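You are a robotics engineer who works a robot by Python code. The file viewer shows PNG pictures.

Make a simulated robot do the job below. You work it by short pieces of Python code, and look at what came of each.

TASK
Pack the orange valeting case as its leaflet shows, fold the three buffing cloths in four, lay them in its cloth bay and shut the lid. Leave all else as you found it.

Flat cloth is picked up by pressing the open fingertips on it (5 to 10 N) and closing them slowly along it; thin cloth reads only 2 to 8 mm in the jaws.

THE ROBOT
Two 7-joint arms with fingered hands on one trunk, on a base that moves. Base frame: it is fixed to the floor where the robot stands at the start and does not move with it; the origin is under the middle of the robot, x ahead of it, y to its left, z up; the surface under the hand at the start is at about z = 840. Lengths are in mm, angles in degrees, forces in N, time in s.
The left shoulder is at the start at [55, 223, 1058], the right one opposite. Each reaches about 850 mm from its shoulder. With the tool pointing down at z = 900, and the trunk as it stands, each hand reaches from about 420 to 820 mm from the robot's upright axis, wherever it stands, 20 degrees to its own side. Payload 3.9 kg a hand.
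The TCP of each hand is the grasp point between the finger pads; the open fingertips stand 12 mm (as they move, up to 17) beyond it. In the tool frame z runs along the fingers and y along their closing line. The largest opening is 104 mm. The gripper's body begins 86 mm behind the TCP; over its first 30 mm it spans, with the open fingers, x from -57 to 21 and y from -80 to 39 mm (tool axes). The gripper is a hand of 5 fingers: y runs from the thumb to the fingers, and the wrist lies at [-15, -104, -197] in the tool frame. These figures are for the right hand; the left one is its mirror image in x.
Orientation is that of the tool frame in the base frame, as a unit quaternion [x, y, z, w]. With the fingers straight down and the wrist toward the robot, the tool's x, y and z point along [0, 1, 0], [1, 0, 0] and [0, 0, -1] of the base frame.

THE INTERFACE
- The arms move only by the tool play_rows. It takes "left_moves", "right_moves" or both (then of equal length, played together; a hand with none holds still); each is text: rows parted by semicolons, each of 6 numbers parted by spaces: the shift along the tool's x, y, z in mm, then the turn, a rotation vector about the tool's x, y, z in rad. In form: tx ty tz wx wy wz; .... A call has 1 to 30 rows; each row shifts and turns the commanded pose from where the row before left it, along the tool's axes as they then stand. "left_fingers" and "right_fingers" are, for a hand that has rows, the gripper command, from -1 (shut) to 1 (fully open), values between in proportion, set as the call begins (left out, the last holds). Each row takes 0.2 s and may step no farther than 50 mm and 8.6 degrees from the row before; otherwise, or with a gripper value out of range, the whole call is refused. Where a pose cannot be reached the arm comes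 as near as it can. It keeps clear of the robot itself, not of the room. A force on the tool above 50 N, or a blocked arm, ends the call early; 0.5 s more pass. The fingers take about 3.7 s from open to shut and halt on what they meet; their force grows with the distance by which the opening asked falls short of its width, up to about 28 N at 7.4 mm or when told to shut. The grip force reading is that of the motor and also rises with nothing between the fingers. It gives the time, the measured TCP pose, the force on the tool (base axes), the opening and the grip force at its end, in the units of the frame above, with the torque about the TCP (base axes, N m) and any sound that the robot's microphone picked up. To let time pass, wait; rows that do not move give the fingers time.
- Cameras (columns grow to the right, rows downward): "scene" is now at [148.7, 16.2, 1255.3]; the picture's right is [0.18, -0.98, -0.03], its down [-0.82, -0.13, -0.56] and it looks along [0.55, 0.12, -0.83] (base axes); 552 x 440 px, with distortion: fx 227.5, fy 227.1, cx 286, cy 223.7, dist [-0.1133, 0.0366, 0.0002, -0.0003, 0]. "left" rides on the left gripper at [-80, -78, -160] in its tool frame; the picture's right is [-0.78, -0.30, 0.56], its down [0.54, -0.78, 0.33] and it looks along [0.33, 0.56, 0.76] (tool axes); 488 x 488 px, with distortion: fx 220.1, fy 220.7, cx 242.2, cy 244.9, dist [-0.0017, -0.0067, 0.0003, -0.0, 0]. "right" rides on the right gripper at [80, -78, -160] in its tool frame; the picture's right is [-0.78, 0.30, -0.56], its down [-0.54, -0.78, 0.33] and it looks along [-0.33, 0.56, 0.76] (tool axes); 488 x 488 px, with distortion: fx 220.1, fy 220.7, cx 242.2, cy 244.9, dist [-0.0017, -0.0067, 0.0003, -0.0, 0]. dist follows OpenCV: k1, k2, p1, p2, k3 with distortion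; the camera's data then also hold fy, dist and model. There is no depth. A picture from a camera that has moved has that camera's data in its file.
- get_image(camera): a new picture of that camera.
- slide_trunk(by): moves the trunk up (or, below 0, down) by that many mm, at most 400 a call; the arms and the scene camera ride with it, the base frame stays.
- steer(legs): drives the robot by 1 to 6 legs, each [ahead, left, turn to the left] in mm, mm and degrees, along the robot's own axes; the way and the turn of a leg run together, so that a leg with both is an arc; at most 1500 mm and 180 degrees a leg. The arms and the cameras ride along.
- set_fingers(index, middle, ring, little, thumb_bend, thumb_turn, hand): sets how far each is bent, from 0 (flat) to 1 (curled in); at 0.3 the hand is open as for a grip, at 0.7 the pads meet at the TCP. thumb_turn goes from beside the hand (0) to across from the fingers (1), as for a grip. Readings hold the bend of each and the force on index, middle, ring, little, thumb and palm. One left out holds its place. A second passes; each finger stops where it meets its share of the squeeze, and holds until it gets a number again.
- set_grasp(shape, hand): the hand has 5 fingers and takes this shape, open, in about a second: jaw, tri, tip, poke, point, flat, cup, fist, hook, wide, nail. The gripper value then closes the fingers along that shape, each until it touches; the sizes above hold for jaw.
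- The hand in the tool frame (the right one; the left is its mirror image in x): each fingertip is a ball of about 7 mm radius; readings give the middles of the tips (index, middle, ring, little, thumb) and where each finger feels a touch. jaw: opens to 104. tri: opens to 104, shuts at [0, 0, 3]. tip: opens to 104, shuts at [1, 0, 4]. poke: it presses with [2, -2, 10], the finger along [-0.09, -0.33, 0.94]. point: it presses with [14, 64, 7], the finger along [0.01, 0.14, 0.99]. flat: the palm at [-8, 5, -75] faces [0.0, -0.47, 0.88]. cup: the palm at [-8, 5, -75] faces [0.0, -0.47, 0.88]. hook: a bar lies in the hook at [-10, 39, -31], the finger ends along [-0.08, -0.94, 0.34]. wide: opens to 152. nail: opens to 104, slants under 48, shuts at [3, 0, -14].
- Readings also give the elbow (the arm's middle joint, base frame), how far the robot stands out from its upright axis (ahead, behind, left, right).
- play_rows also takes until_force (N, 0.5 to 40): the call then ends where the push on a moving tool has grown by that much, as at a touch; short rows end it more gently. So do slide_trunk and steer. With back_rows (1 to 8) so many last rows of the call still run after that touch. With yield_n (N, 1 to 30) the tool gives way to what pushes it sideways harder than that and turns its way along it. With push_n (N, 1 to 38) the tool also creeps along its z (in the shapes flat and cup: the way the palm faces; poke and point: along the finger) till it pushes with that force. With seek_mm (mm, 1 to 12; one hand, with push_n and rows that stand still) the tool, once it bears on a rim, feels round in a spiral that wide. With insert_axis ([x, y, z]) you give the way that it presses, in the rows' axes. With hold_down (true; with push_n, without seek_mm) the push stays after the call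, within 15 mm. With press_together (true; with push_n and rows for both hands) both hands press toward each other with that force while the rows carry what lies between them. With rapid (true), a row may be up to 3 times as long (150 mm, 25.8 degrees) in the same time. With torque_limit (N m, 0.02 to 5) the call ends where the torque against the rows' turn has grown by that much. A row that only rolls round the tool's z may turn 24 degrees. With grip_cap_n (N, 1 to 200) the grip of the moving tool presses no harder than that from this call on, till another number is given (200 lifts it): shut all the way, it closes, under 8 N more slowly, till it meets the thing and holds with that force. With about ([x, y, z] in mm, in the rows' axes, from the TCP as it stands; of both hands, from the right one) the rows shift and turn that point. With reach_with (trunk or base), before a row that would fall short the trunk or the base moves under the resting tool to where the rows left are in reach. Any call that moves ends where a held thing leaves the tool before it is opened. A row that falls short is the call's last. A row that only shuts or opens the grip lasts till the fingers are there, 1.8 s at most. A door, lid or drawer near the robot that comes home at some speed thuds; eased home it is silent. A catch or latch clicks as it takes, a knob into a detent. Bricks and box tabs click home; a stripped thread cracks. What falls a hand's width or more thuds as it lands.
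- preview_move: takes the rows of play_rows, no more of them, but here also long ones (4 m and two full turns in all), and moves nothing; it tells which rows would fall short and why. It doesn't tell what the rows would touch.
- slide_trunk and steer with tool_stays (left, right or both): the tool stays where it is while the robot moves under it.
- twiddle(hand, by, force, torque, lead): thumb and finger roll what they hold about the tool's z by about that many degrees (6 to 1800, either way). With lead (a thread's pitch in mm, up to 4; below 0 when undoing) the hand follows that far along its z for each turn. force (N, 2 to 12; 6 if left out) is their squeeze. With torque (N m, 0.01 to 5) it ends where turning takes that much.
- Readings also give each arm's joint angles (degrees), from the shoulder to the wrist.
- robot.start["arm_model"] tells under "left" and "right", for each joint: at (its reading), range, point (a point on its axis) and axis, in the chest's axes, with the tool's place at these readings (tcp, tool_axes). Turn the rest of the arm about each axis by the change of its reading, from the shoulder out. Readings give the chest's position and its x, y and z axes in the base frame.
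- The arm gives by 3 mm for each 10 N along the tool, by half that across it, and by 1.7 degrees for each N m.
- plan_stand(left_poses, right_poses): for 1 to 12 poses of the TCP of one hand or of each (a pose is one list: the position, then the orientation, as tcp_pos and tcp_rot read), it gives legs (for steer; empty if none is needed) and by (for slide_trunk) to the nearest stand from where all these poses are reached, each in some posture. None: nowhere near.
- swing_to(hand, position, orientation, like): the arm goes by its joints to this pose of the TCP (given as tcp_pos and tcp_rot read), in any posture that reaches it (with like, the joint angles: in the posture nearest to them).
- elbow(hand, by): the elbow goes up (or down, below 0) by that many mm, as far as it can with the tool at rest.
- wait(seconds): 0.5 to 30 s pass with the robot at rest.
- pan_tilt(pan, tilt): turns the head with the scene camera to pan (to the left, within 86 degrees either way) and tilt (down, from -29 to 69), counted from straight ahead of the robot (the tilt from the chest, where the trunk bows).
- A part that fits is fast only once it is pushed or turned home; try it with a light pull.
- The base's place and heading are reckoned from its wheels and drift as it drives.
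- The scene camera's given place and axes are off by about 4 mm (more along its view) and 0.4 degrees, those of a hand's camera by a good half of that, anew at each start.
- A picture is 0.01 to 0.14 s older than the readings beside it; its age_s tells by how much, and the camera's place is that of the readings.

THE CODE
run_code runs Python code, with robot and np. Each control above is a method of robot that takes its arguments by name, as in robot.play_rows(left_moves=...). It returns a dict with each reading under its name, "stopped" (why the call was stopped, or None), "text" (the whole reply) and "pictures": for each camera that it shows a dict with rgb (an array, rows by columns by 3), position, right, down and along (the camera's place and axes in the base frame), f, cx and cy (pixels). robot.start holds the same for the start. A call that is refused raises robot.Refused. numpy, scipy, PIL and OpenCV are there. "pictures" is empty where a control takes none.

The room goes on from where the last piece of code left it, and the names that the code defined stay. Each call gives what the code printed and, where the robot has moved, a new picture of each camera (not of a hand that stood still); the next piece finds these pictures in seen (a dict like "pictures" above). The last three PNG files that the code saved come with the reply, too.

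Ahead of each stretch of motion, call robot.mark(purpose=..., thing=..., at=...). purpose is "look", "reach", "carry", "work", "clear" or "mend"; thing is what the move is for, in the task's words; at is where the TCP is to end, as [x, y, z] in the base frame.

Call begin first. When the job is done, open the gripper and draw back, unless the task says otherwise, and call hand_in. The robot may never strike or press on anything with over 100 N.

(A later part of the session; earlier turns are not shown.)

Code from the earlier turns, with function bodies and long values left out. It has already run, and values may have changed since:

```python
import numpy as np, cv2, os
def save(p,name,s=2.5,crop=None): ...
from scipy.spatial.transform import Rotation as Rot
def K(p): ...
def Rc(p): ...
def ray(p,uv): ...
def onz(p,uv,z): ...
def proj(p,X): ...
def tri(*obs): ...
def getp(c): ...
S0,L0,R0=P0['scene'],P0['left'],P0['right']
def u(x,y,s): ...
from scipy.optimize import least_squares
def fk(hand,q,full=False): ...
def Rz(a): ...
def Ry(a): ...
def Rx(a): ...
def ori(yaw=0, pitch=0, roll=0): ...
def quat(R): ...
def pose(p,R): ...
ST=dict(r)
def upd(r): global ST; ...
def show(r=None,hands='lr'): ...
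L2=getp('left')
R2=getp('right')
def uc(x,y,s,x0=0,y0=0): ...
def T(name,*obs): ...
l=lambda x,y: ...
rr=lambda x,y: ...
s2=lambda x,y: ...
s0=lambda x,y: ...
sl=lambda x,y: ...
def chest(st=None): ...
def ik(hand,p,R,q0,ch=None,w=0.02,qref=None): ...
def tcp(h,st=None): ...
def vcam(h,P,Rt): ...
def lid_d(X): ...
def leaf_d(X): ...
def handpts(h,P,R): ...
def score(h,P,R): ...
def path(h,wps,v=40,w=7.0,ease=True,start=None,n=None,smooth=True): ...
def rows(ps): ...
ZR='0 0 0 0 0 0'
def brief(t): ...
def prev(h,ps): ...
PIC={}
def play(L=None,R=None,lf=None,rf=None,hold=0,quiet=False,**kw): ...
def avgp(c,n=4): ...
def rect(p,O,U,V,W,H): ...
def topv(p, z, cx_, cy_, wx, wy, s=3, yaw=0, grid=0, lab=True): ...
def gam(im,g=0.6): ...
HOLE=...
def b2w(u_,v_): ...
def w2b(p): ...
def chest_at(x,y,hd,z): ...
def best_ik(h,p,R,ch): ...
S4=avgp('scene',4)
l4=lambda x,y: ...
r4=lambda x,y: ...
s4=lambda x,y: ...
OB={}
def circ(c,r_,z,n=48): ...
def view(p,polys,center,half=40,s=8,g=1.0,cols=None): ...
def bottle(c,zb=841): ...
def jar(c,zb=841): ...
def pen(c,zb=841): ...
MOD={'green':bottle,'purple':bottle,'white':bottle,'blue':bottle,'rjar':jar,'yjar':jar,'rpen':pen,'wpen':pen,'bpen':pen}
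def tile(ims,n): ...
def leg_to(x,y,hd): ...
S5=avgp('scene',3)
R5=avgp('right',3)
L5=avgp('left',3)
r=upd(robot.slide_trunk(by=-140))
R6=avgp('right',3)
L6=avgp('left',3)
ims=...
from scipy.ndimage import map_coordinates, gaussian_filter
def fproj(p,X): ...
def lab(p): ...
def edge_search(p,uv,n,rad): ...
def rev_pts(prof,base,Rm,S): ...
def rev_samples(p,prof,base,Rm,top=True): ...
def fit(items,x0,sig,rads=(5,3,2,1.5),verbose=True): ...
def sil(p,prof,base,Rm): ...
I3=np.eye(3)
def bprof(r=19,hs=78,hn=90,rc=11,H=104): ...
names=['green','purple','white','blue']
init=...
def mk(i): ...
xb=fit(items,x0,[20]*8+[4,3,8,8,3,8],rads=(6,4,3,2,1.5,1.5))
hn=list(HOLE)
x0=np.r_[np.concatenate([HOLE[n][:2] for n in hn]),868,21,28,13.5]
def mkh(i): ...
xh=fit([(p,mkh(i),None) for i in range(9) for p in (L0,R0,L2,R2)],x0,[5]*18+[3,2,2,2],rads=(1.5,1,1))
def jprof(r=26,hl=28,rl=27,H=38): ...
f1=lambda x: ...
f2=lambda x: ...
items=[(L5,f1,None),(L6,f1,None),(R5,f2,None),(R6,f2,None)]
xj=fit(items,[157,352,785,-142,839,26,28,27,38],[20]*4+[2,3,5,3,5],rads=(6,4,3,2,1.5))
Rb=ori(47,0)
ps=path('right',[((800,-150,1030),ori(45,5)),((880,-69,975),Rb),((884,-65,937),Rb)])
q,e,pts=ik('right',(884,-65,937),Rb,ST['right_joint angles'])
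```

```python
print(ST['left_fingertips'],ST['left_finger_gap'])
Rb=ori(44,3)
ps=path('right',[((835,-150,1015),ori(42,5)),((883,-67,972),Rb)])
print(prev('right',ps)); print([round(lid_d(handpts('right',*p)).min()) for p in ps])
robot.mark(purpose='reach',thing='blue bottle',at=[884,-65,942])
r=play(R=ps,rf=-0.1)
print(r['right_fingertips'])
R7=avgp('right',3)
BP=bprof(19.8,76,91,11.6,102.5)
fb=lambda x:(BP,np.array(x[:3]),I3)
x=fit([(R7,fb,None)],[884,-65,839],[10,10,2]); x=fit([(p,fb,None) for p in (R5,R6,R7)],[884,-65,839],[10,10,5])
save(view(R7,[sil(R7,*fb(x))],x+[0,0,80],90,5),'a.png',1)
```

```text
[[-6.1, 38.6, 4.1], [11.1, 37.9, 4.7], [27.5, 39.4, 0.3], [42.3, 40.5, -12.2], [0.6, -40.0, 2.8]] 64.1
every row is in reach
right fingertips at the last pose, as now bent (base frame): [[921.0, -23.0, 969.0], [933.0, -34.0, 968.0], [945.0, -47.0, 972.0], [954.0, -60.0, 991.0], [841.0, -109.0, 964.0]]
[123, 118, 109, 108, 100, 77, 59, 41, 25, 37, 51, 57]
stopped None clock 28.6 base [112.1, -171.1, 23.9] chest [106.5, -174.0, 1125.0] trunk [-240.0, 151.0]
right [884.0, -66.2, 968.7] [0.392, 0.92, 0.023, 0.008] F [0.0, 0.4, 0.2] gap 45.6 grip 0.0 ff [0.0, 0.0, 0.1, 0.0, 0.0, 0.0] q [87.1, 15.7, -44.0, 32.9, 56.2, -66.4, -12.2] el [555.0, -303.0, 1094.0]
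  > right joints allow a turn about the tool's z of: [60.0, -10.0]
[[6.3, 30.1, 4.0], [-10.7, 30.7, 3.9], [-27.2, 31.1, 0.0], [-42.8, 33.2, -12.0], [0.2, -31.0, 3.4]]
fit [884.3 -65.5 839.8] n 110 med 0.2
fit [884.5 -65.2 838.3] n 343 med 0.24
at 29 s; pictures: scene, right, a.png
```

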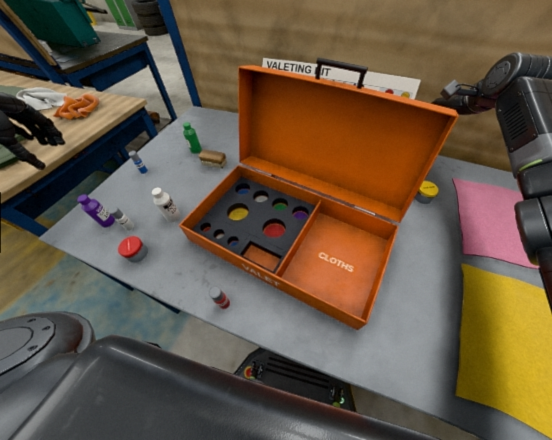

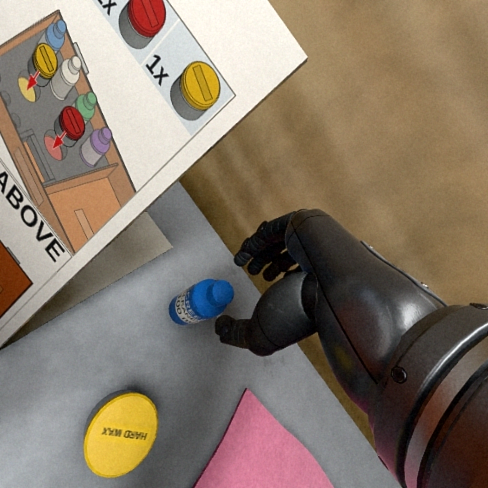

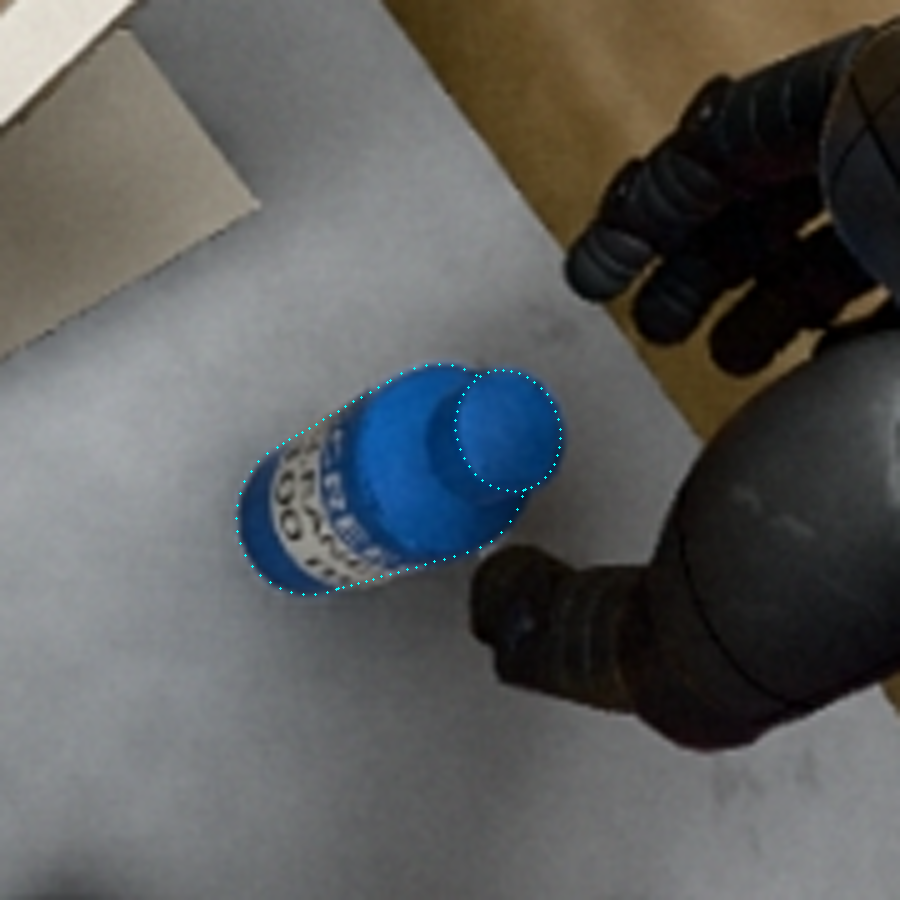

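```python
ZT=839.0
def tips(h):
    P,Rm=tcp(h); return np.array(ST[h+'_fingertips'])@Rm.T+P
def grasp_pos(h,c,Rm,zc):
    # TCP so that the round thing's axis lies between index and middle finger, tip middles at height zc
    return np.array([c[0],c[1],zc])-Rm@np.array([-2. if h=='right' else 2.,0.5,3.8])
pp=[view(R7,[tips('right')],tcp('right')[0],60,6)]
robot.mark(purpose='reach',thing='blue bottle',at=[884,-65,939])
g=grasp_pos('right',(884.4,-65.4),Rb,935); print(g)
r=play(R=path('right',[(g,Rb)],v=15))
p=getp('right'); pp.append(view(p,[tips('right'),sil(p,*fb([884.4,-65.4,839]))],tcp('right')[0],60,6))
save(np.hstack(pp),'a.png',1)
```

```text
[882.5084464  -64.4463249  938.76862425]
stopped None clock 30.9 base [112.2, -171.1, 23.9] chest [106.5, -174.1, 1125.0] trunk [-240.0, 151.0]
right [881.8, -66.5, 938.9] [0.388, 0.921, 0.022, 0.008] F [-0.3, 0.0, 0.2] gap 45.6 grip 0.0 ff [0.1, 0.0, 0.0, 0.1, 0.0, 0.0] q [83.5, 16.4, -43.7, 35.1, 55.8, -64.4, -12.2] el [553.0, -308.0, 1074.0]
  > right joints allow a turn about the tool's z of: [70.0, -10.0]
at 31 s; pictures: scene, right, a.png
```

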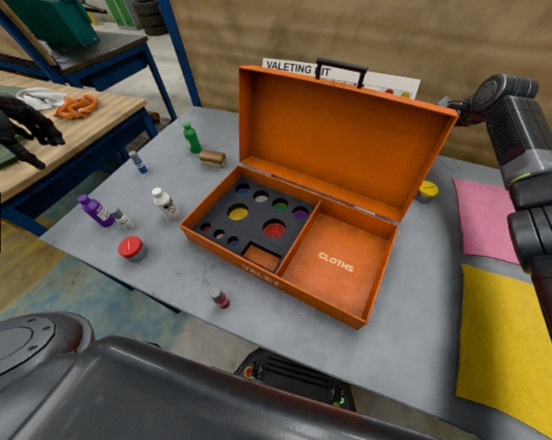

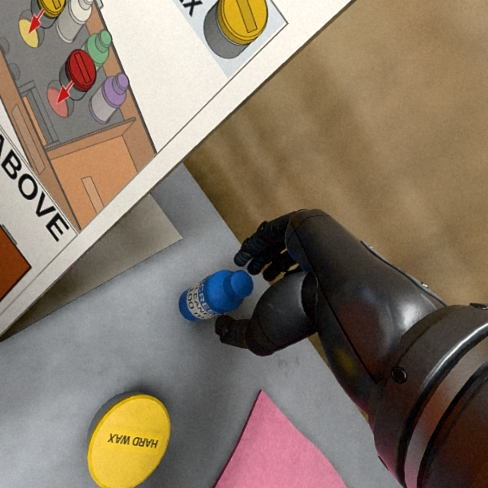

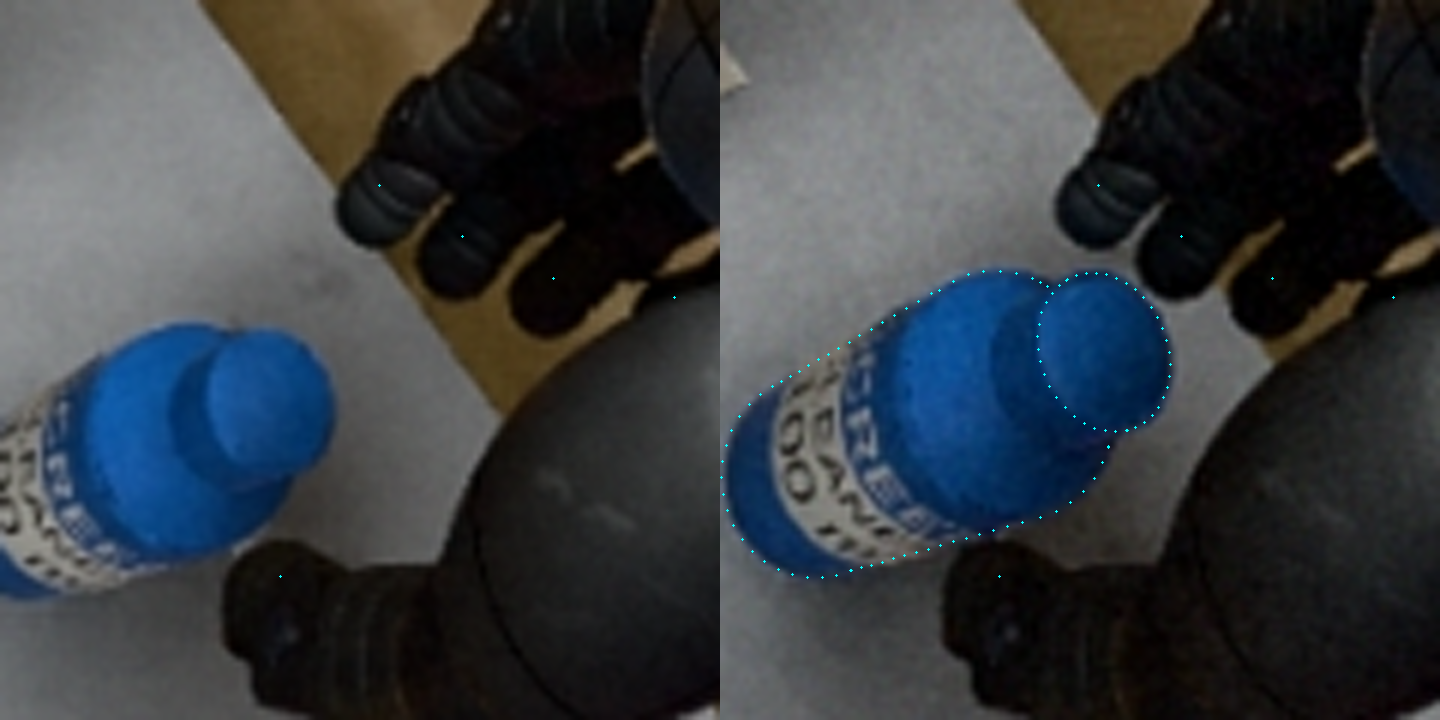

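```python
r=upd(robot.play_rows(right_moves='2.1 3.7 0 0 0 0;'+';'.join([ZR]*5),right_fingers=-1,grip_cap_n=12)); show(r,'r'); print(r['right_fingertips'])
p=avgp('right',3)
save(view(p,[tips('right'),sil(p,*fb([884.4,-65.4,839]))],tcp('right')[0],60,8,g=0.7),'a.png',1)
```

```text
stopped None clock 32.6 base [112.2, -171.1, 23.9] chest [106.6, -174.0, 1124.9] trunk [-240.0, 151.0]
right [882.9, -62.3, 939.1] [0.389, 0.921, 0.022, 0.008] F [-0.3, 0.0, 0.3] gap 16.5 grip 12.5 ff [6.9, 3.4, 0.0, 0.1, 10.3, 0.1] q [84.2, 15.4, -43.8, 33.2, 55.8, -63.9, -12.8] el [553.0, -302.0, 1078.0]
  > left_mean force: [-0.24, -0.27, 0.12]
  > right_mean force: [-0.01, 0.15, 0.39]
  > right_touch: [[3.5, 10.7, 4.3], [-7.4, 10.1, 3.7], -, -, [-1.1, -10.6, 2.8]]
  > right joints allow a turn about the tool's z of: [70.0, -10.0]
[[6.1, 15.1, 4.7], [-10.7, 13.6, 4.2], [-27.2, 7.2, 0.5], [-43.1, 10.7, -12.2], [0.4, -15.8, 1.1]]
at 33 s; pictures: scene, right, a.png
```

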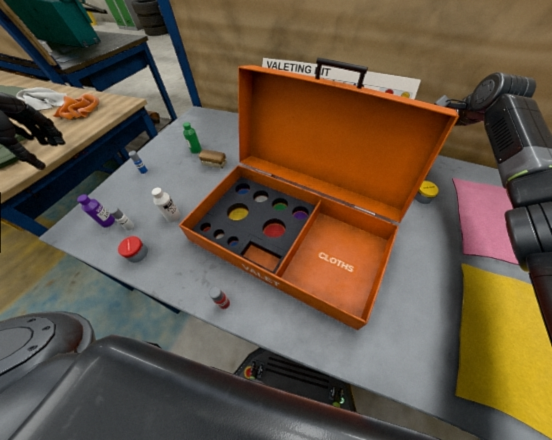

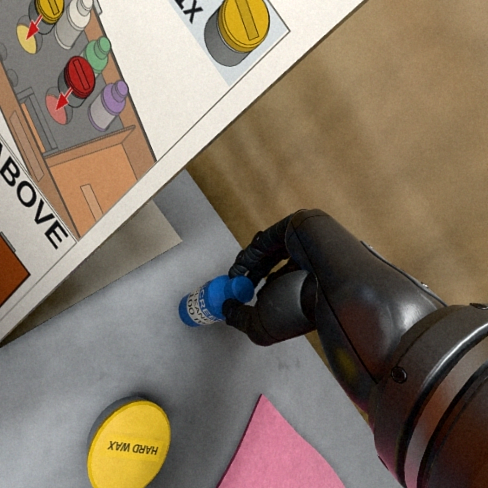

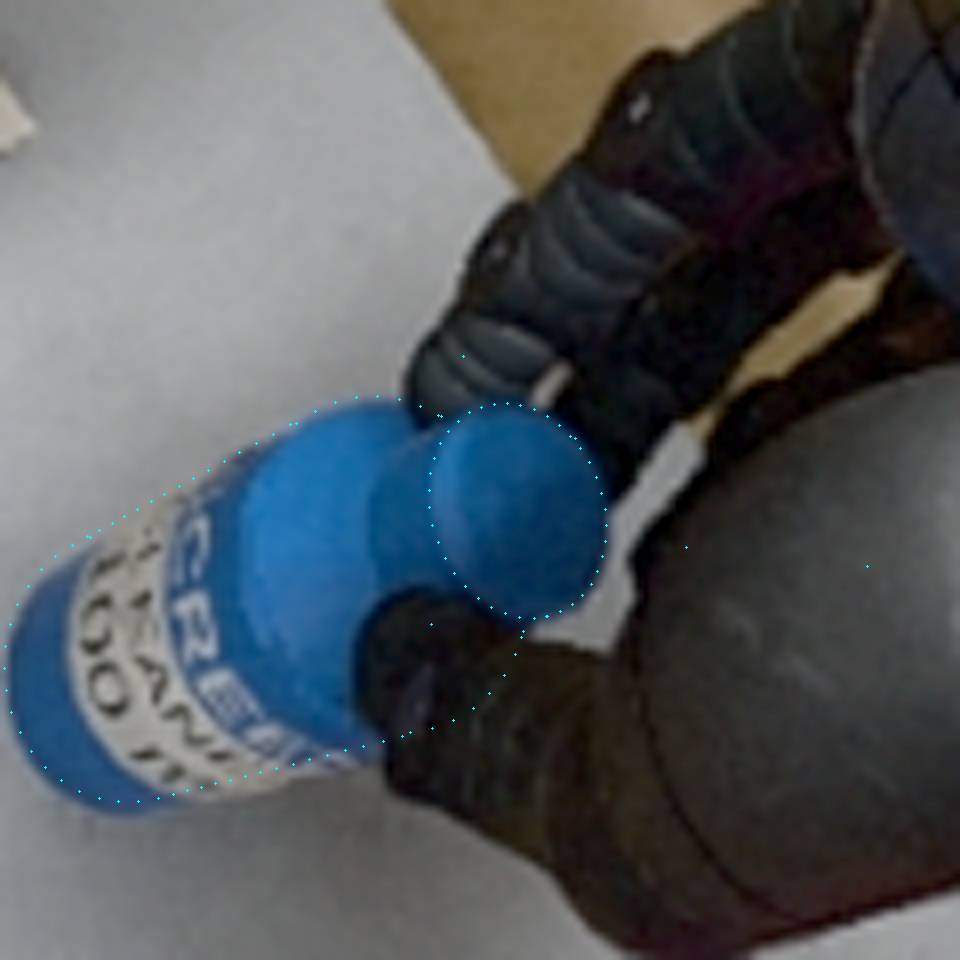

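```python
def simq(h,ps):
    q=np.array(ST[h+'_joint angles']); out=[]
    for p,R in ps:
        q,e,pts=ik(h,p,R,q); out.append((q,e,pts))
    return out
def armclear(h,ps,verbose=False):
    o=simq(h,ps); cl=[]
    for q,e,pts in o:
        X=np.vstack([np.linspace(pts[1],pts[3],8),np.linspace(pts[3],pts[5],8),pts[6]])
        cl.append((round(lid_d(X).min()),round(pts[3][2]),round(e)))
        if verbose: print(q.round(0),round(e,1),pts[3].round(0))
    return cl
P,_=tcp('right')
Rp=ori(55,3)
ps=path('right',[(P+[-2,-3,28],Rb),((835,-155,1005),ori(42,3)),((690,-255,1035),ori(30,3)),((505,-170,1040),ori(35,3)),((445,50,1040),ori(50,3)),((455,250,1025),Rp),((462,271,988),Rp)],v=45)
print(len(ps),prev('right',ps)); print([round(lid_d(handpts('right',*p)).min()) for p in ps]); print(armclear('right',ps))
```

```text
26 every row is in reach
right fingertips at the last pose, as now bent (base frame): [[466.0, 287.0, 984.0], [479.0, 277.0, 984.0], [489.0, 263.0, 987.0], [502.0, 255.0, 999.0], [453.0, 259.0, 984.0]]
[65, 59, 39, 25, 47, 65, 81, 104, 111, 95, 73, 54, 55, 61, 61, 65, 67, 66, 62, 54, 45, 34, 23, 9, 0, 0]
[(103, 1080, 0), (105, 1087, 0), (128, 1080, 0), (139, 1066, 0), (154, 1056, 0), (171, 1049, 0), (187, 1046, 0), (198, 1046, 0), (208, 1049, 0), (211, 1051, 0), (216, 1051, 0), (224, 1051, 0), (234, 1053, 0), (241, 1063, 0), (241, 1076, 0), (241, 1080, 0), (217, 1084, 0), (194, 1088, 0), (175, 1093, 0), (160, 1098, 0), (152, 1103, 0), (149, 1109, 0), (156, 1115, 0), (172, 1120, 0), (158, 1110, 0), (151, 1104, 0)]
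at 33 s; pictures: scene
```

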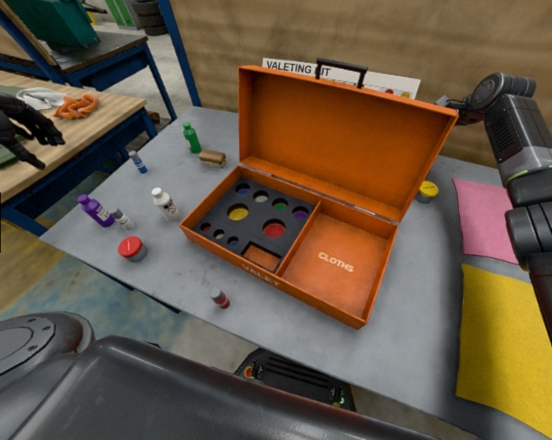

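```python
Rp=ori(52,3)
ps=path('right',[(P+[-2,-3,28],Rb),((838,-160,1005),ori(43,3)),((690,-258,1035),ori(30,3)),((500,-170,1040),ori(35,3)),((442,50,1040),ori(48,3)),((452,250,1025),Rp),((462,271,986),Rp)],v=45)
robot.mark(purpose='carry',thing='blue bottle',at=[463,271,946])
print(prev('right',ps).split('\n')[0])
r=play(R=ps)
R8=avgp('right',4); S8=avgp('scene',3)
save(R8,'r.png',3)
```

```text
every row is in reach
stopped None clock 38.2 base [112.2, -171.2, 23.9] chest [105.1, -172.2, 1124.6] trunk [-240.0, 151.0]
right [461.2, 271.9, 984.4] [0.325, 0.945, 0.024, 0.012] F [-0.1, 0.3, -1.1] gap 13.9 grip 11.5 ff [6.5, 4.2, 0.1, 0.1, 10.0, 0.0] q [103.1, -18.5, -89.7, 61.7, 64.6, -68.3, 58.3] el [458.0, -129.0, 1166.0]
  > right_touch: [[4.1, 10.5, 3.8], [-8.1, 9.5, 4.2], -, -, [-0.2, -12.9, 2.7]]
  > right joints allow a turn about the tool's z of: [10.0, -60.0]
at 38 s; pictures: scene, right, r.png
```

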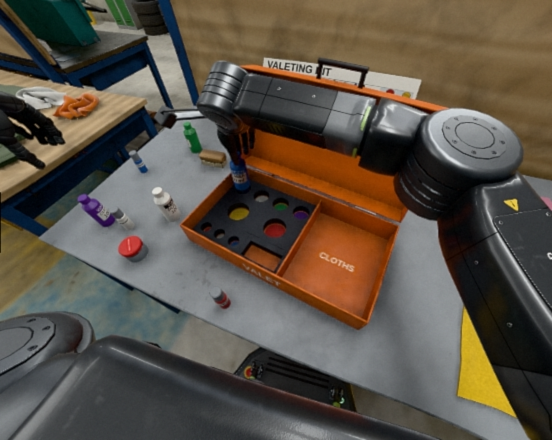

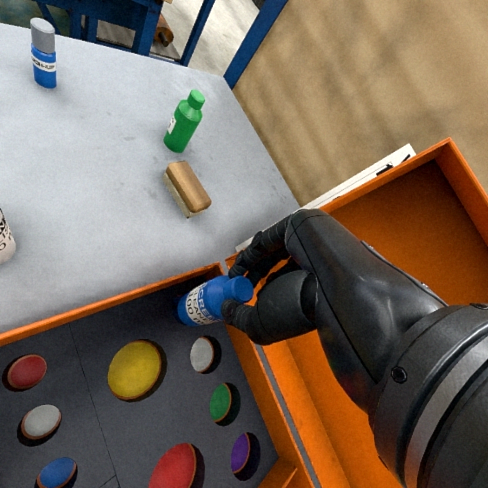

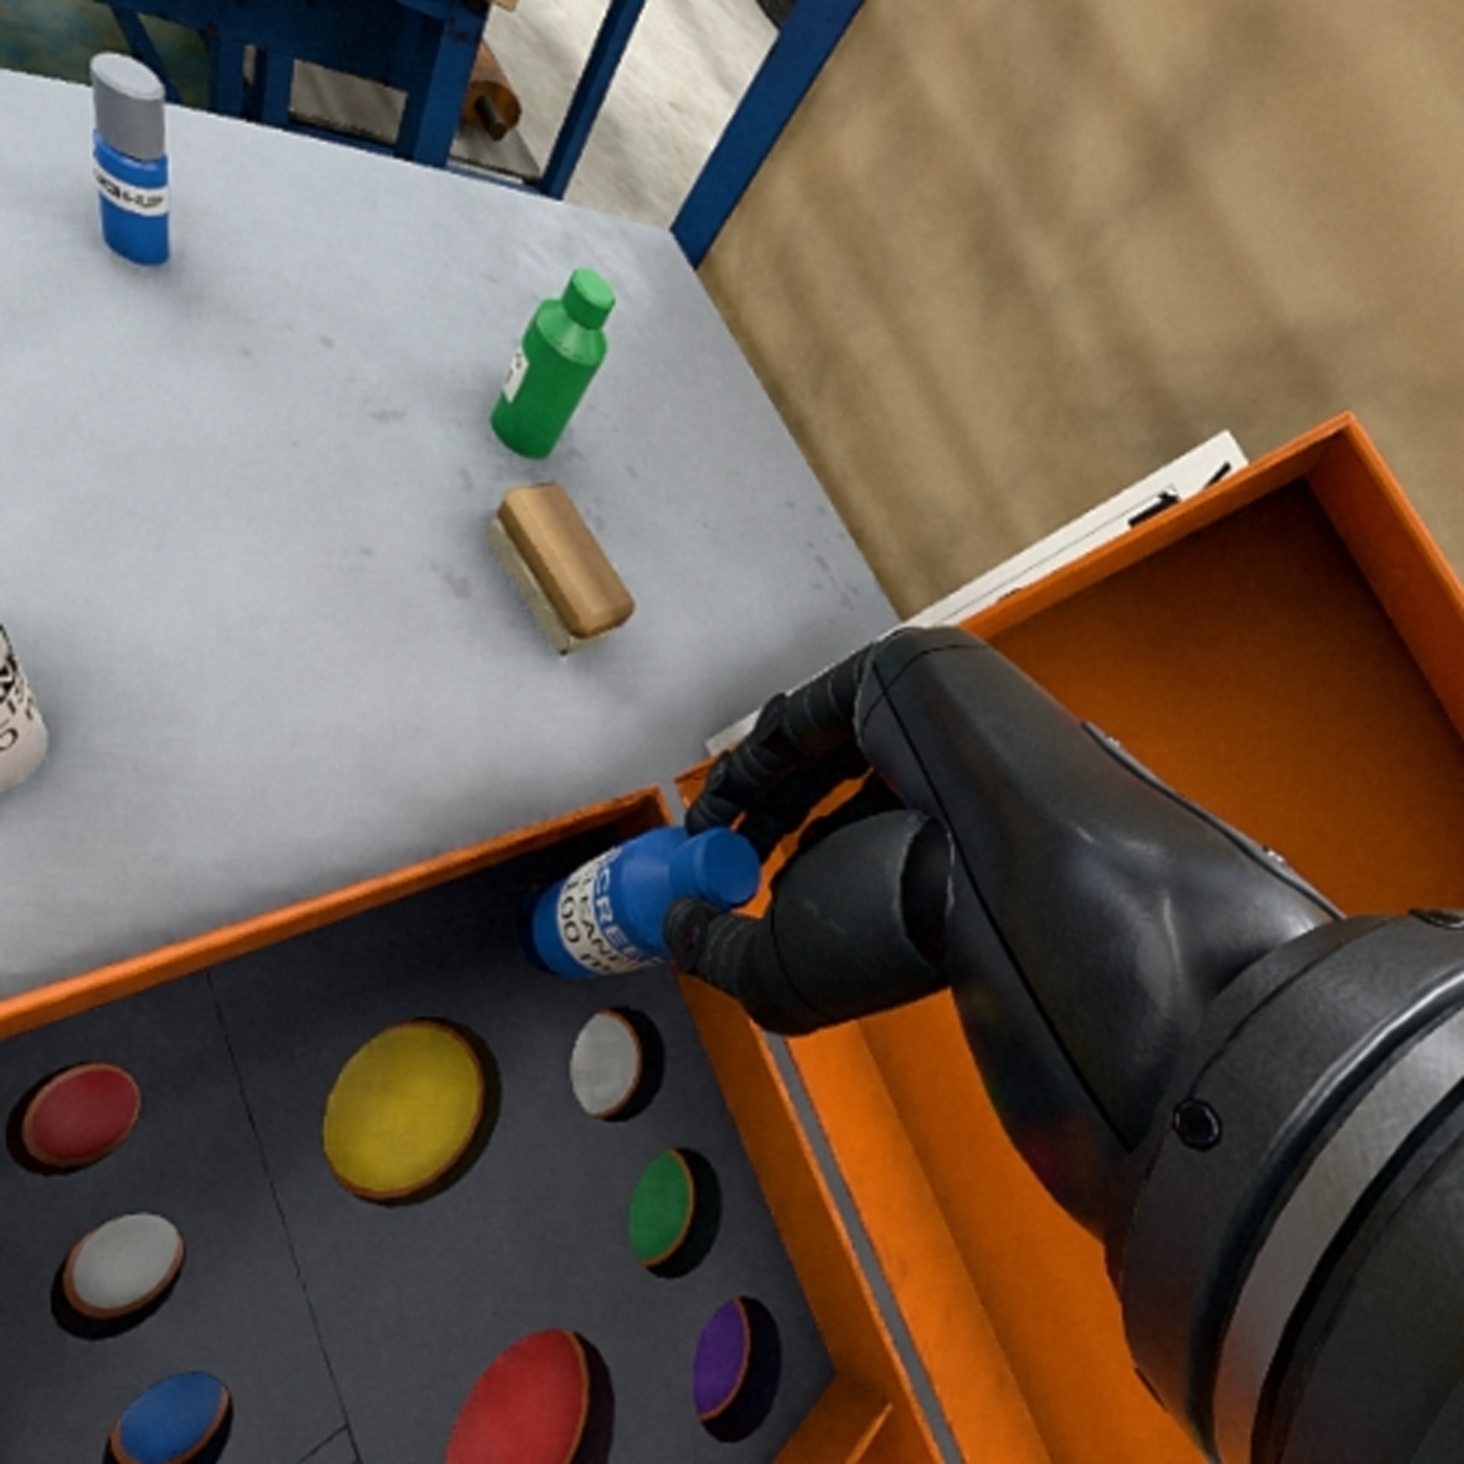

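```python
H0={'blue':(459.1,274.5,21.2),'white':(470.45,215.5,21.2),'green':(481.8,156.5,21.2),'purple':(493.15,97.5,21.2),'yjar':(394.4,226,28.2),'rjar':(415.2,118.4,28.2),'rpen':(309.4,253.4,13.5),'wpen':(317.6,211.6,13.5),'bpen':(325.7,169.5,13.5)}
C0=np.array([420,180,0.]); 
def c2w(p,cs): 
    o=Rz(cs[2])@(np.array([p[0],p[1],0.])-C0)+C0+[cs[0],cs[1],0]; o[2]=cs[3] if len(p)<3 else p[2]; return o
def hpos(n,cs): return c2w(H0[n][:2],cs)
def fit_case(p,names,cs0,sig=(8,8,2,3),rads=(3,2,1.5,1)):
    ps_=p if isinstance(p,list) else [p]
    return fit([(q,(lambda x,n=n:([(0,H0[n][2])],hpos(n,x),I3)),None) for n in names for q in ps_],cs0,sig,rads=rads)
def holes(cs,names=None): return [circ(hpos(n,cs),H0[n][2],cs[3],36) for n in (names or H0)]
CS=fit_case(R8,['white','green','purple','yjar','rjar','rpen','wpen','bpen'],[3,-4,0,867.5])
def handmask(p,h):
    # dark fingers: drop samples that lie near the fingers
    return None
def held(p,h,prof,zc,drop_top=True,x0=None,kf=None,sig=(3,3,1.5,3,3)):
    """fit a held round thing: grip point at height zc above its foot; x=(grip xyz, tilt x, tilt y)"""
    P,Rm=tcp(h); g=P+Rm@np.array([-1.3 if h=='right' else 1.3,0,3.6])
    def fn(x):
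        Rr=Rot.from_rotvec(np.radians([x[3],x[4],0])).as_matrix(); return prof,x[:3]-Rr@[0,0,zc],Rr
    tp=tips(h); tuv=fproj(p,tp); 
    def kf_(S,uv):
        d=np.linalg.norm(uv-tuv[4]-[4*(1 if h=='right' else -1),6],axis=1)>17
        d&=np.linalg.norm(uv-tuv[0]-[0,3],axis=1)>10
        return d if kf is None else d&kf(S,uv)
    x=fit([(p,fn,kf_)],np.r_[g,0,0] if x0 is None else x0,sig,rads=(4,3,2,1.5,1))
    print('grip in tool',(Rm.T@(x[:3]-P)).round(1),'foot',fn(x)[1].round(1))
    return x,fn(x)
x,m=held(R8,'right',BP,96)
print('hole',hpos('blue',CS).round(1))
save(view(R8,holes(CS)+[sil(R8,*m)],(170,370),130,5,g=0.6),'a.png',1)
```

```text
fit [ 4.500e+00 -3.000e+00 -4.000e-01  8.677e+02] n 284 med 0.22
fit [ 4.615e+02  2.684e+02  9.817e+02 -3.000e-01 -4.000e-01] n 75 med 0.14
grip in tool [-2.4 -2.7  2.6] foot [462.2 267.9 885.7]
hole [464.2 271.3 867.7]
at 38 s; pictures: a.png
```

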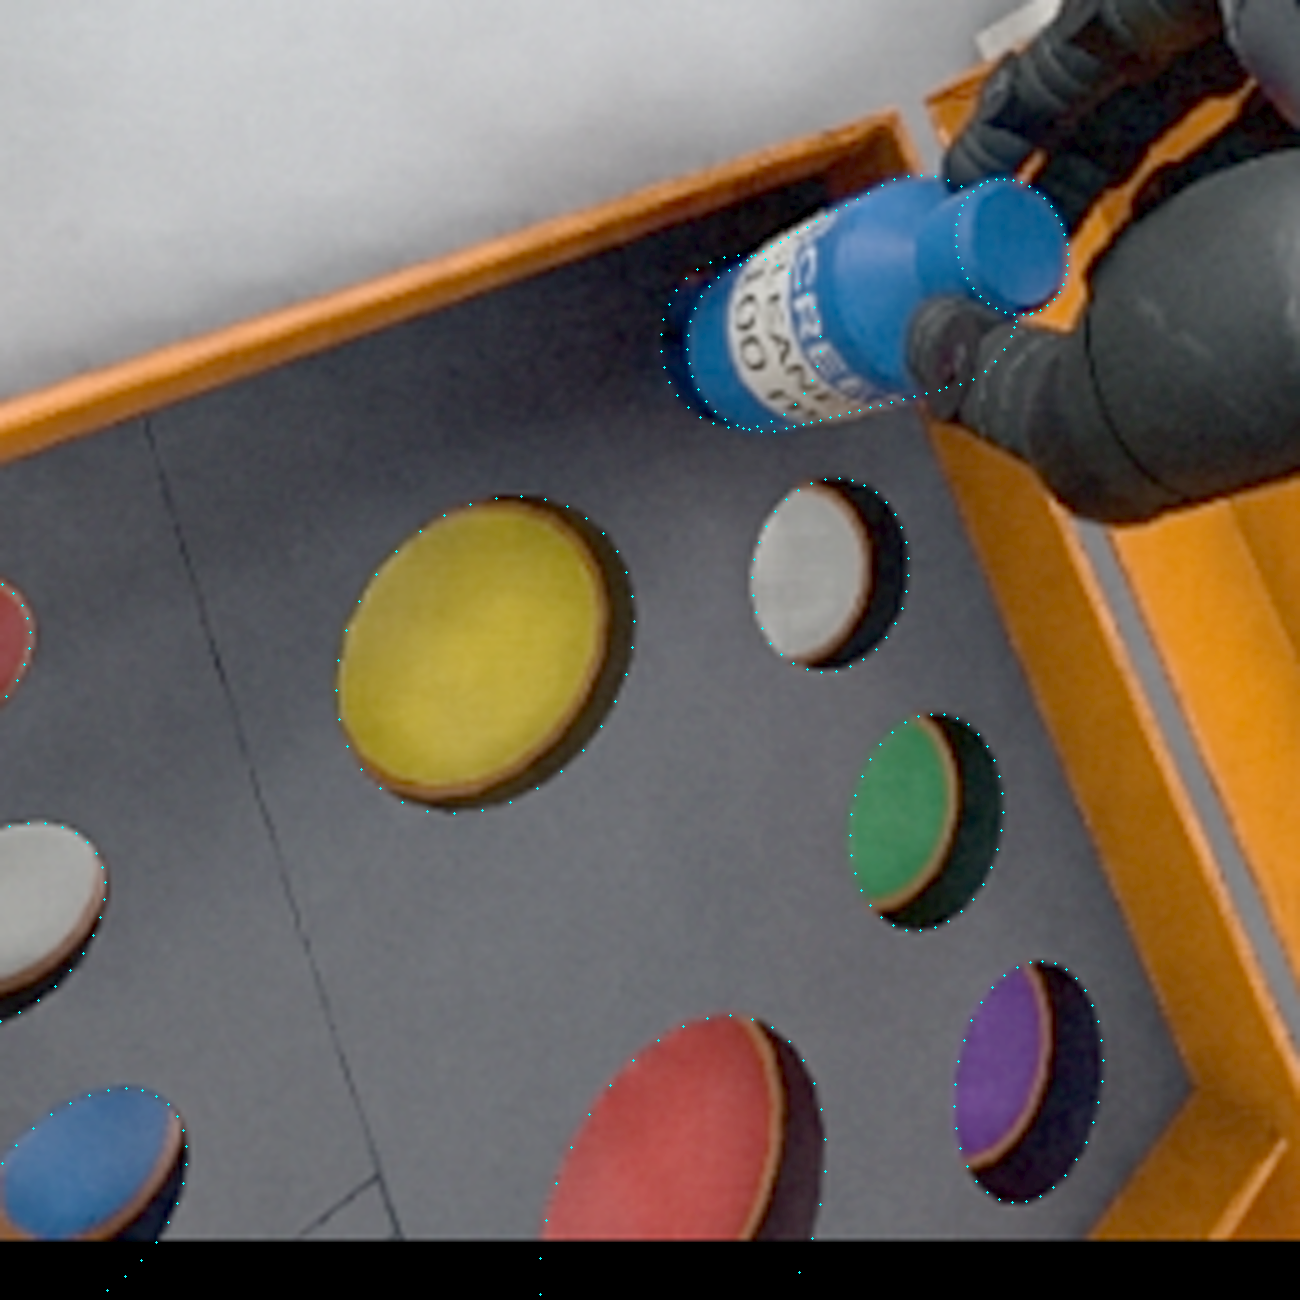

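```python
np.set_printoptions(suppress=True,linewidth=160)
P,Rm=tcp('right'); d=hpos('blue',CS)-m[1]; d[2]=872-m[1][2]
r=play(R=path('right',[(P+d,None)],n=2,ease=False))
R9=avgp('right',3)
CS=fit_case(R9,['white','green','purple','yjar','rjar','rpen','wpen','bpen'],CS,rads=(2,1.5,1))
x,m=held(R9,'right',BP,96); print('err',(hpos('blue',CS)-m[1]).round(1))
save(view(R9,holes(CS)+[sil(R9,*m)],m[1],50,8,g=0.6),'a.png',1)
```

```text
stopped None clock 38.9 base [112.1, -171.1, 23.9] chest [105.2, -172.0, 1124.5] trunk [-240.0, 151.0]
right [463.5, 275.7, 970.7] [0.325, 0.945, 0.024, 0.011] F [-0.1, 0.2, -1.3] gap 14.1 grip 11.8 ff [7.6, 5.2, 0.0, 0.0, 11.3, 0.0] q [101.6, -19.1, -90.5, 60.4, 63.6, -67.1, 58.2] el [457.0, -126.0, 1157.0]
  > right_touch: [[4.5, 10.6, 4.6], [-7.9, 10.0, 3.5], -, -, [-1.5, -11.8, 2.8]]
  > right joints allow a turn about the tool's z of: [10.0, -60.0]
fit [  4.7  -2.7  -0.4 867.3] n 258 med 0.22
fit [463.9 271.8 968.2   0.   -0.2] n 77 med 0.16
grip in tool [-2.7 -2.9  2.4] foot [464.4 271.9 872.2]
err [ 0.1 -0.4 -4.9]
at 39 s; pictures: scene, right, a.png
```

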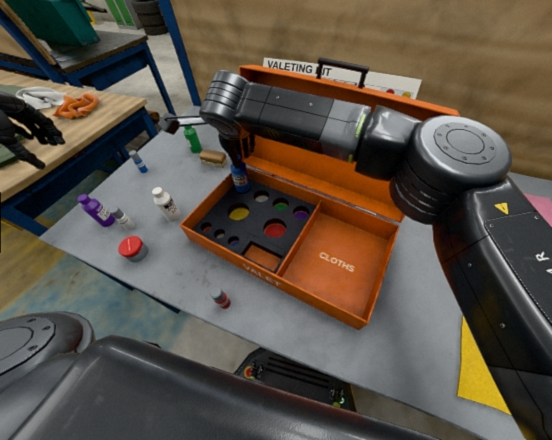

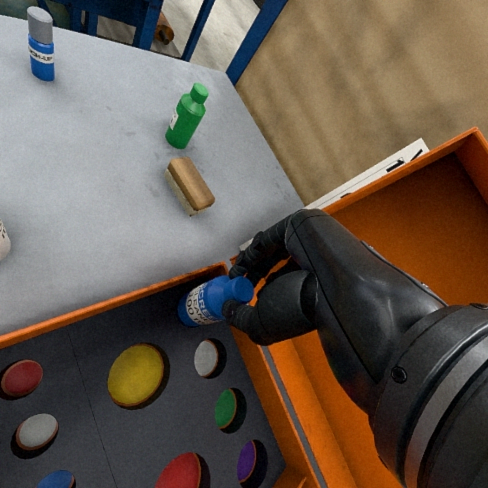

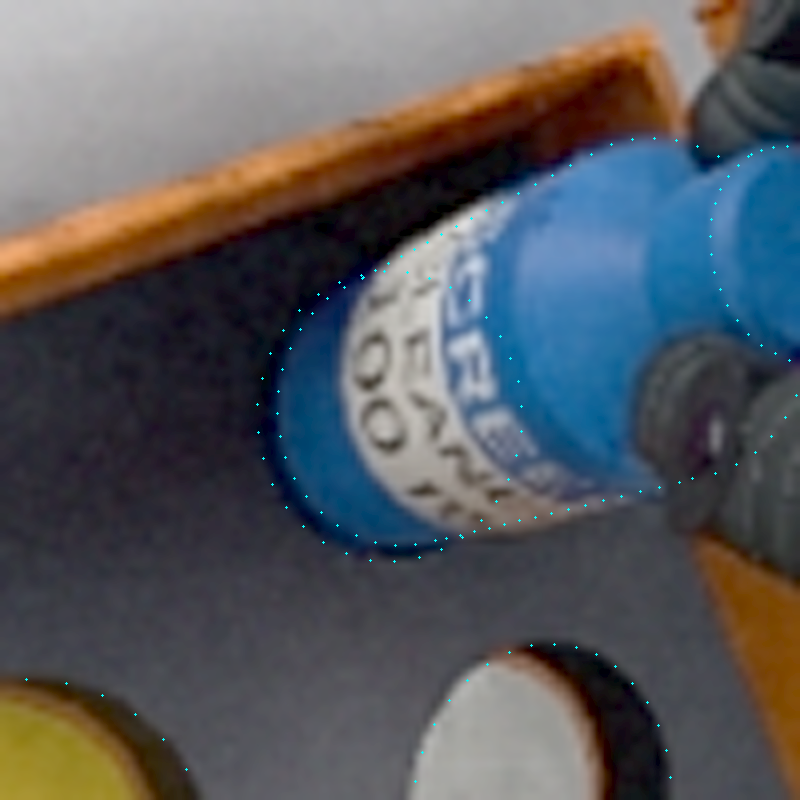

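```python
P,Rm=tcp('right')
r=play(R=path('right',[(P+[0,0,-31],None)],n=8,ease=False),until_force=4)
```

```text
stopped stopped in row 8 (right hand): the force on the tool changed by as much as was asked; the commanded pose now lies on the row's line, as far along as the tool got clock 41.1 base [112.2, -171.1, 23.9] chest [105.1, -172.3, 1124.5] trunk [-240.0, 151.0]
right [463.4, 275.2, 946.4] [0.325, 0.945, 0.024, 0.011] F [0.2, 0.6, 0.9] gap 12.6 grip 11.6 ff [6.2, 4.3, 0.1, 0.1, 10.6, 0.0] q [98.9, -19.0, -92.0, 61.1, 61.2, -65.8, 59.6] el [459.0, -126.0, 1143.0]
  > right_touch: [[4.9, 10.6, 4.6], [-7.8, 9.6, 4.1], -, -, [-0.8, -12.5, 2.9]]
  > right joints allow a turn about the tool's z of: [10.0, -60.0]
  > stopped in row 8 (right hand): the force on the tool changed by as much as was asked; the commanded pose now lies on the row's line, as far along as the tool got
at 41 s; pictures: scene, right
```

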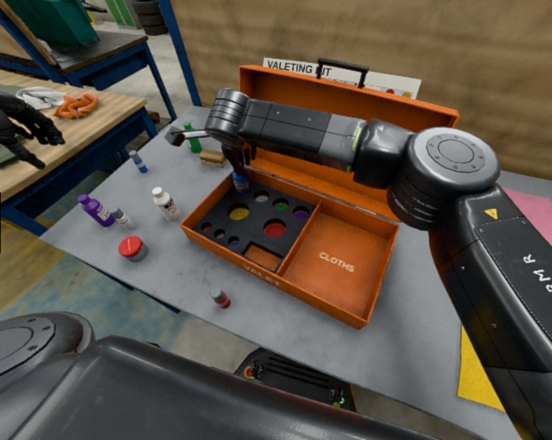

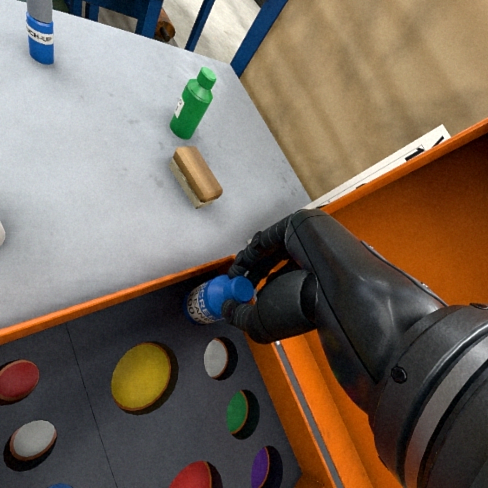

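```python
CORR={'right':np.array([1.3,2.0,0]),'left':np.zeros(3)}
def hp(h,n=3):
    p=avgp(h,n); p['position']=p['position']+tcp(h)[1]@CORR[h]; return p
def grip(h,c,n=1,**kw):
    r=upd(robot.play_rows(**{h+'_moves':';'.join([ZR]*n),h+'_fingers':c},**kw)); PIC.update(r['pictures'])
    print(h,'gap',r[h+'_finger_gap'],'grip',r[h+'_grip_force'],'ff',r[h+'_finger forces'],'F',r[h+'_force'],'touch',r.get(h+'_touch'),'t',r['clock'],r['stopped'] or ''); return r
robot.mark(purpose='clear',thing='blue bottle',at=[455,260,1000])
grip('right',-0.25)
P,Rm=tcp('right')
pr=path('right',[(P+[-1,0,30],None),((440,215,1015),ori(50,2)),((440,40,1030),ori(48,0)),((520,-185,1030),ori(42,0)),((700,-235,990),ori(55,0)),((783,-143,925),ori(60,0))],v=45)
print(len(pr),prev('right',pr).split('\n')[0],[round(lid_d(handpts('right',*p)).min()) for p in pr]); print(armclear('right',pr))
pl=path('left',[((152,517,1010),ori(50,0)),((151,518,975),None)],n=len(pr)-1 if 0 else None)
print(prev('left',pl).split('\n')[0],armclear('left',pl))
save(view(L6,[tips('left')],tcp('left')[0],70,6,g=0.7),'a.png',1)
```

```text
right gap 35.4 grip 0.0 ff [0.0, 0.0, 0.1, 0.0, 0.0, 0.0] F [-0.2, 0.4, -0.2] touch None t 42.6 
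23 every row is in reach [0, 0, 3, 25, 34, 43, 51, 59, 65, 67, 64, 58, 54, 55, 43, 37, 51, 63, 79, 86, 77, 58, 49]
[(141, 1142, 0), (147, 1152, 0), (170, 1173, 0), (183, 1186, 0), (179, 1193, 0), (182, 1198, 0), (191, 1201, 0), (204, 1202, 0), (221, 1201, 0), (236, 1198, 0), (235, 1192, 0), (231, 1183, 0), (229, 1172, 0), (226, 1160, 0), (212, 1149, 0), (199, 1142, 0), (193, 1137, 0), (194, 1132, 0), (197, 1126, 0), (181, 1120, 0), (156, 1113, 0), (138, 1107, 0), (131, 1105, 0)]
every row is in reach [(476, 1212, 0), (478, 1212, 0), (482, 1213, 0), (479, 1212, 0), (475, 1210, 0), (472, 1209, 0)]
at 43 s; pictures: scene, right, a.png
```

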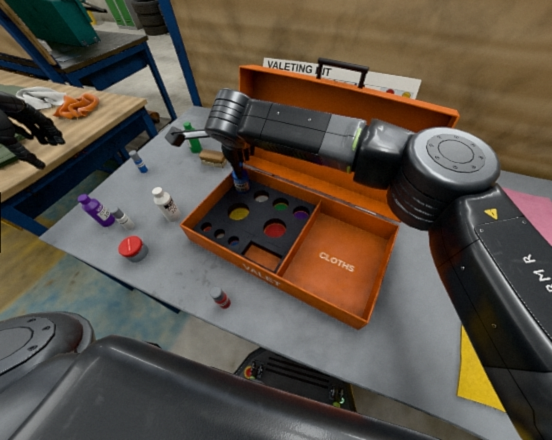

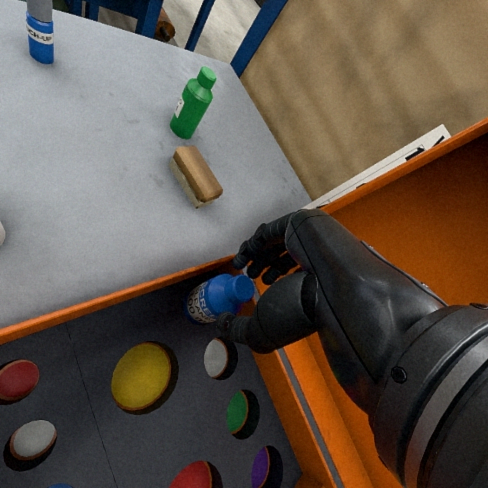

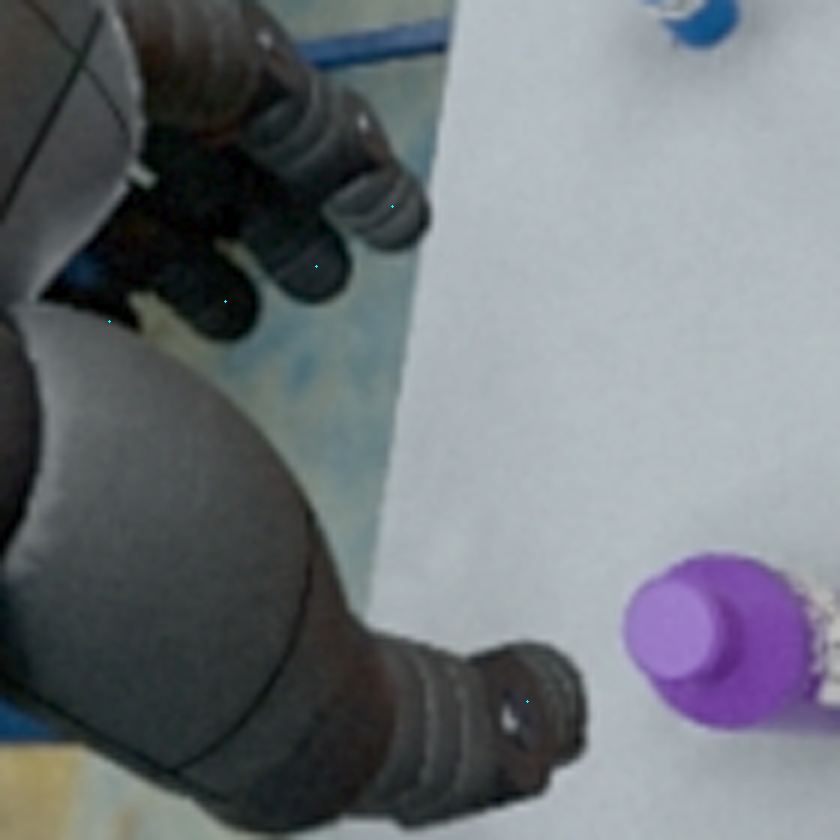

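```python
robot.mark(purpose='reach',thing='purple bottle',at=[151,518,939])
r=play(L=pl,R=pr,lf=-0.15)
L10=hp('left'); R10=hp('right')
x=fit([(L10,fb,None)],[150.7,517.9,839],[5,5,2]); xp=fit([(p,fb,None) for p in (L5,L6,L10)],x,[5,5,3])
save(view(L10,[sil(L10,*fb(xp))],xp+[0,0,80],60,6),'a.png',1)
```

```text
stopped None clock 47.5 base [112.1, -171.1, 23.9] chest [106.1, -174.8, 1125.0] trunk [-240.0, 151.0]
left [151.1, 517.8, 975.2] [0.344, 0.939, 0.002, 0.0] F [-0.4, -0.2, 0.0] gap 43.4 grip 0.0 ff [0.0, 0.0, 0.0, 0.0, 0.0, 0.0] q [60.4, 118.8, -62.6, 107.4, 89.7, -47.2, 23.8] el [-171.0, 268.0, 1210.0]
right [782.8, -143.4, 924.0] [0.261, 0.965, 0.0, -0.002] F [0.0, 0.6, 0.6] gap 35.4 grip 0.0 ff [0.1, 0.0, 0.0, 0.0, 0.1, 0.1] q [89.3, 46.2, -80.9, 74.9, 90.7, -57.3, -9.0] el [543.0, -469.0, 1102.0]
  > left joints allow a turn about the tool's z of: [110.0, -80.0]
  > right joints allow a turn about the tool's z of: [150.0, -60.0]
fit [150.9 516.8 842. ] n 108 med 0.27
fit [151.  516.9 841.7] n 329 med 0.37
at 48 s; pictures: scene, right, left, a.png
```

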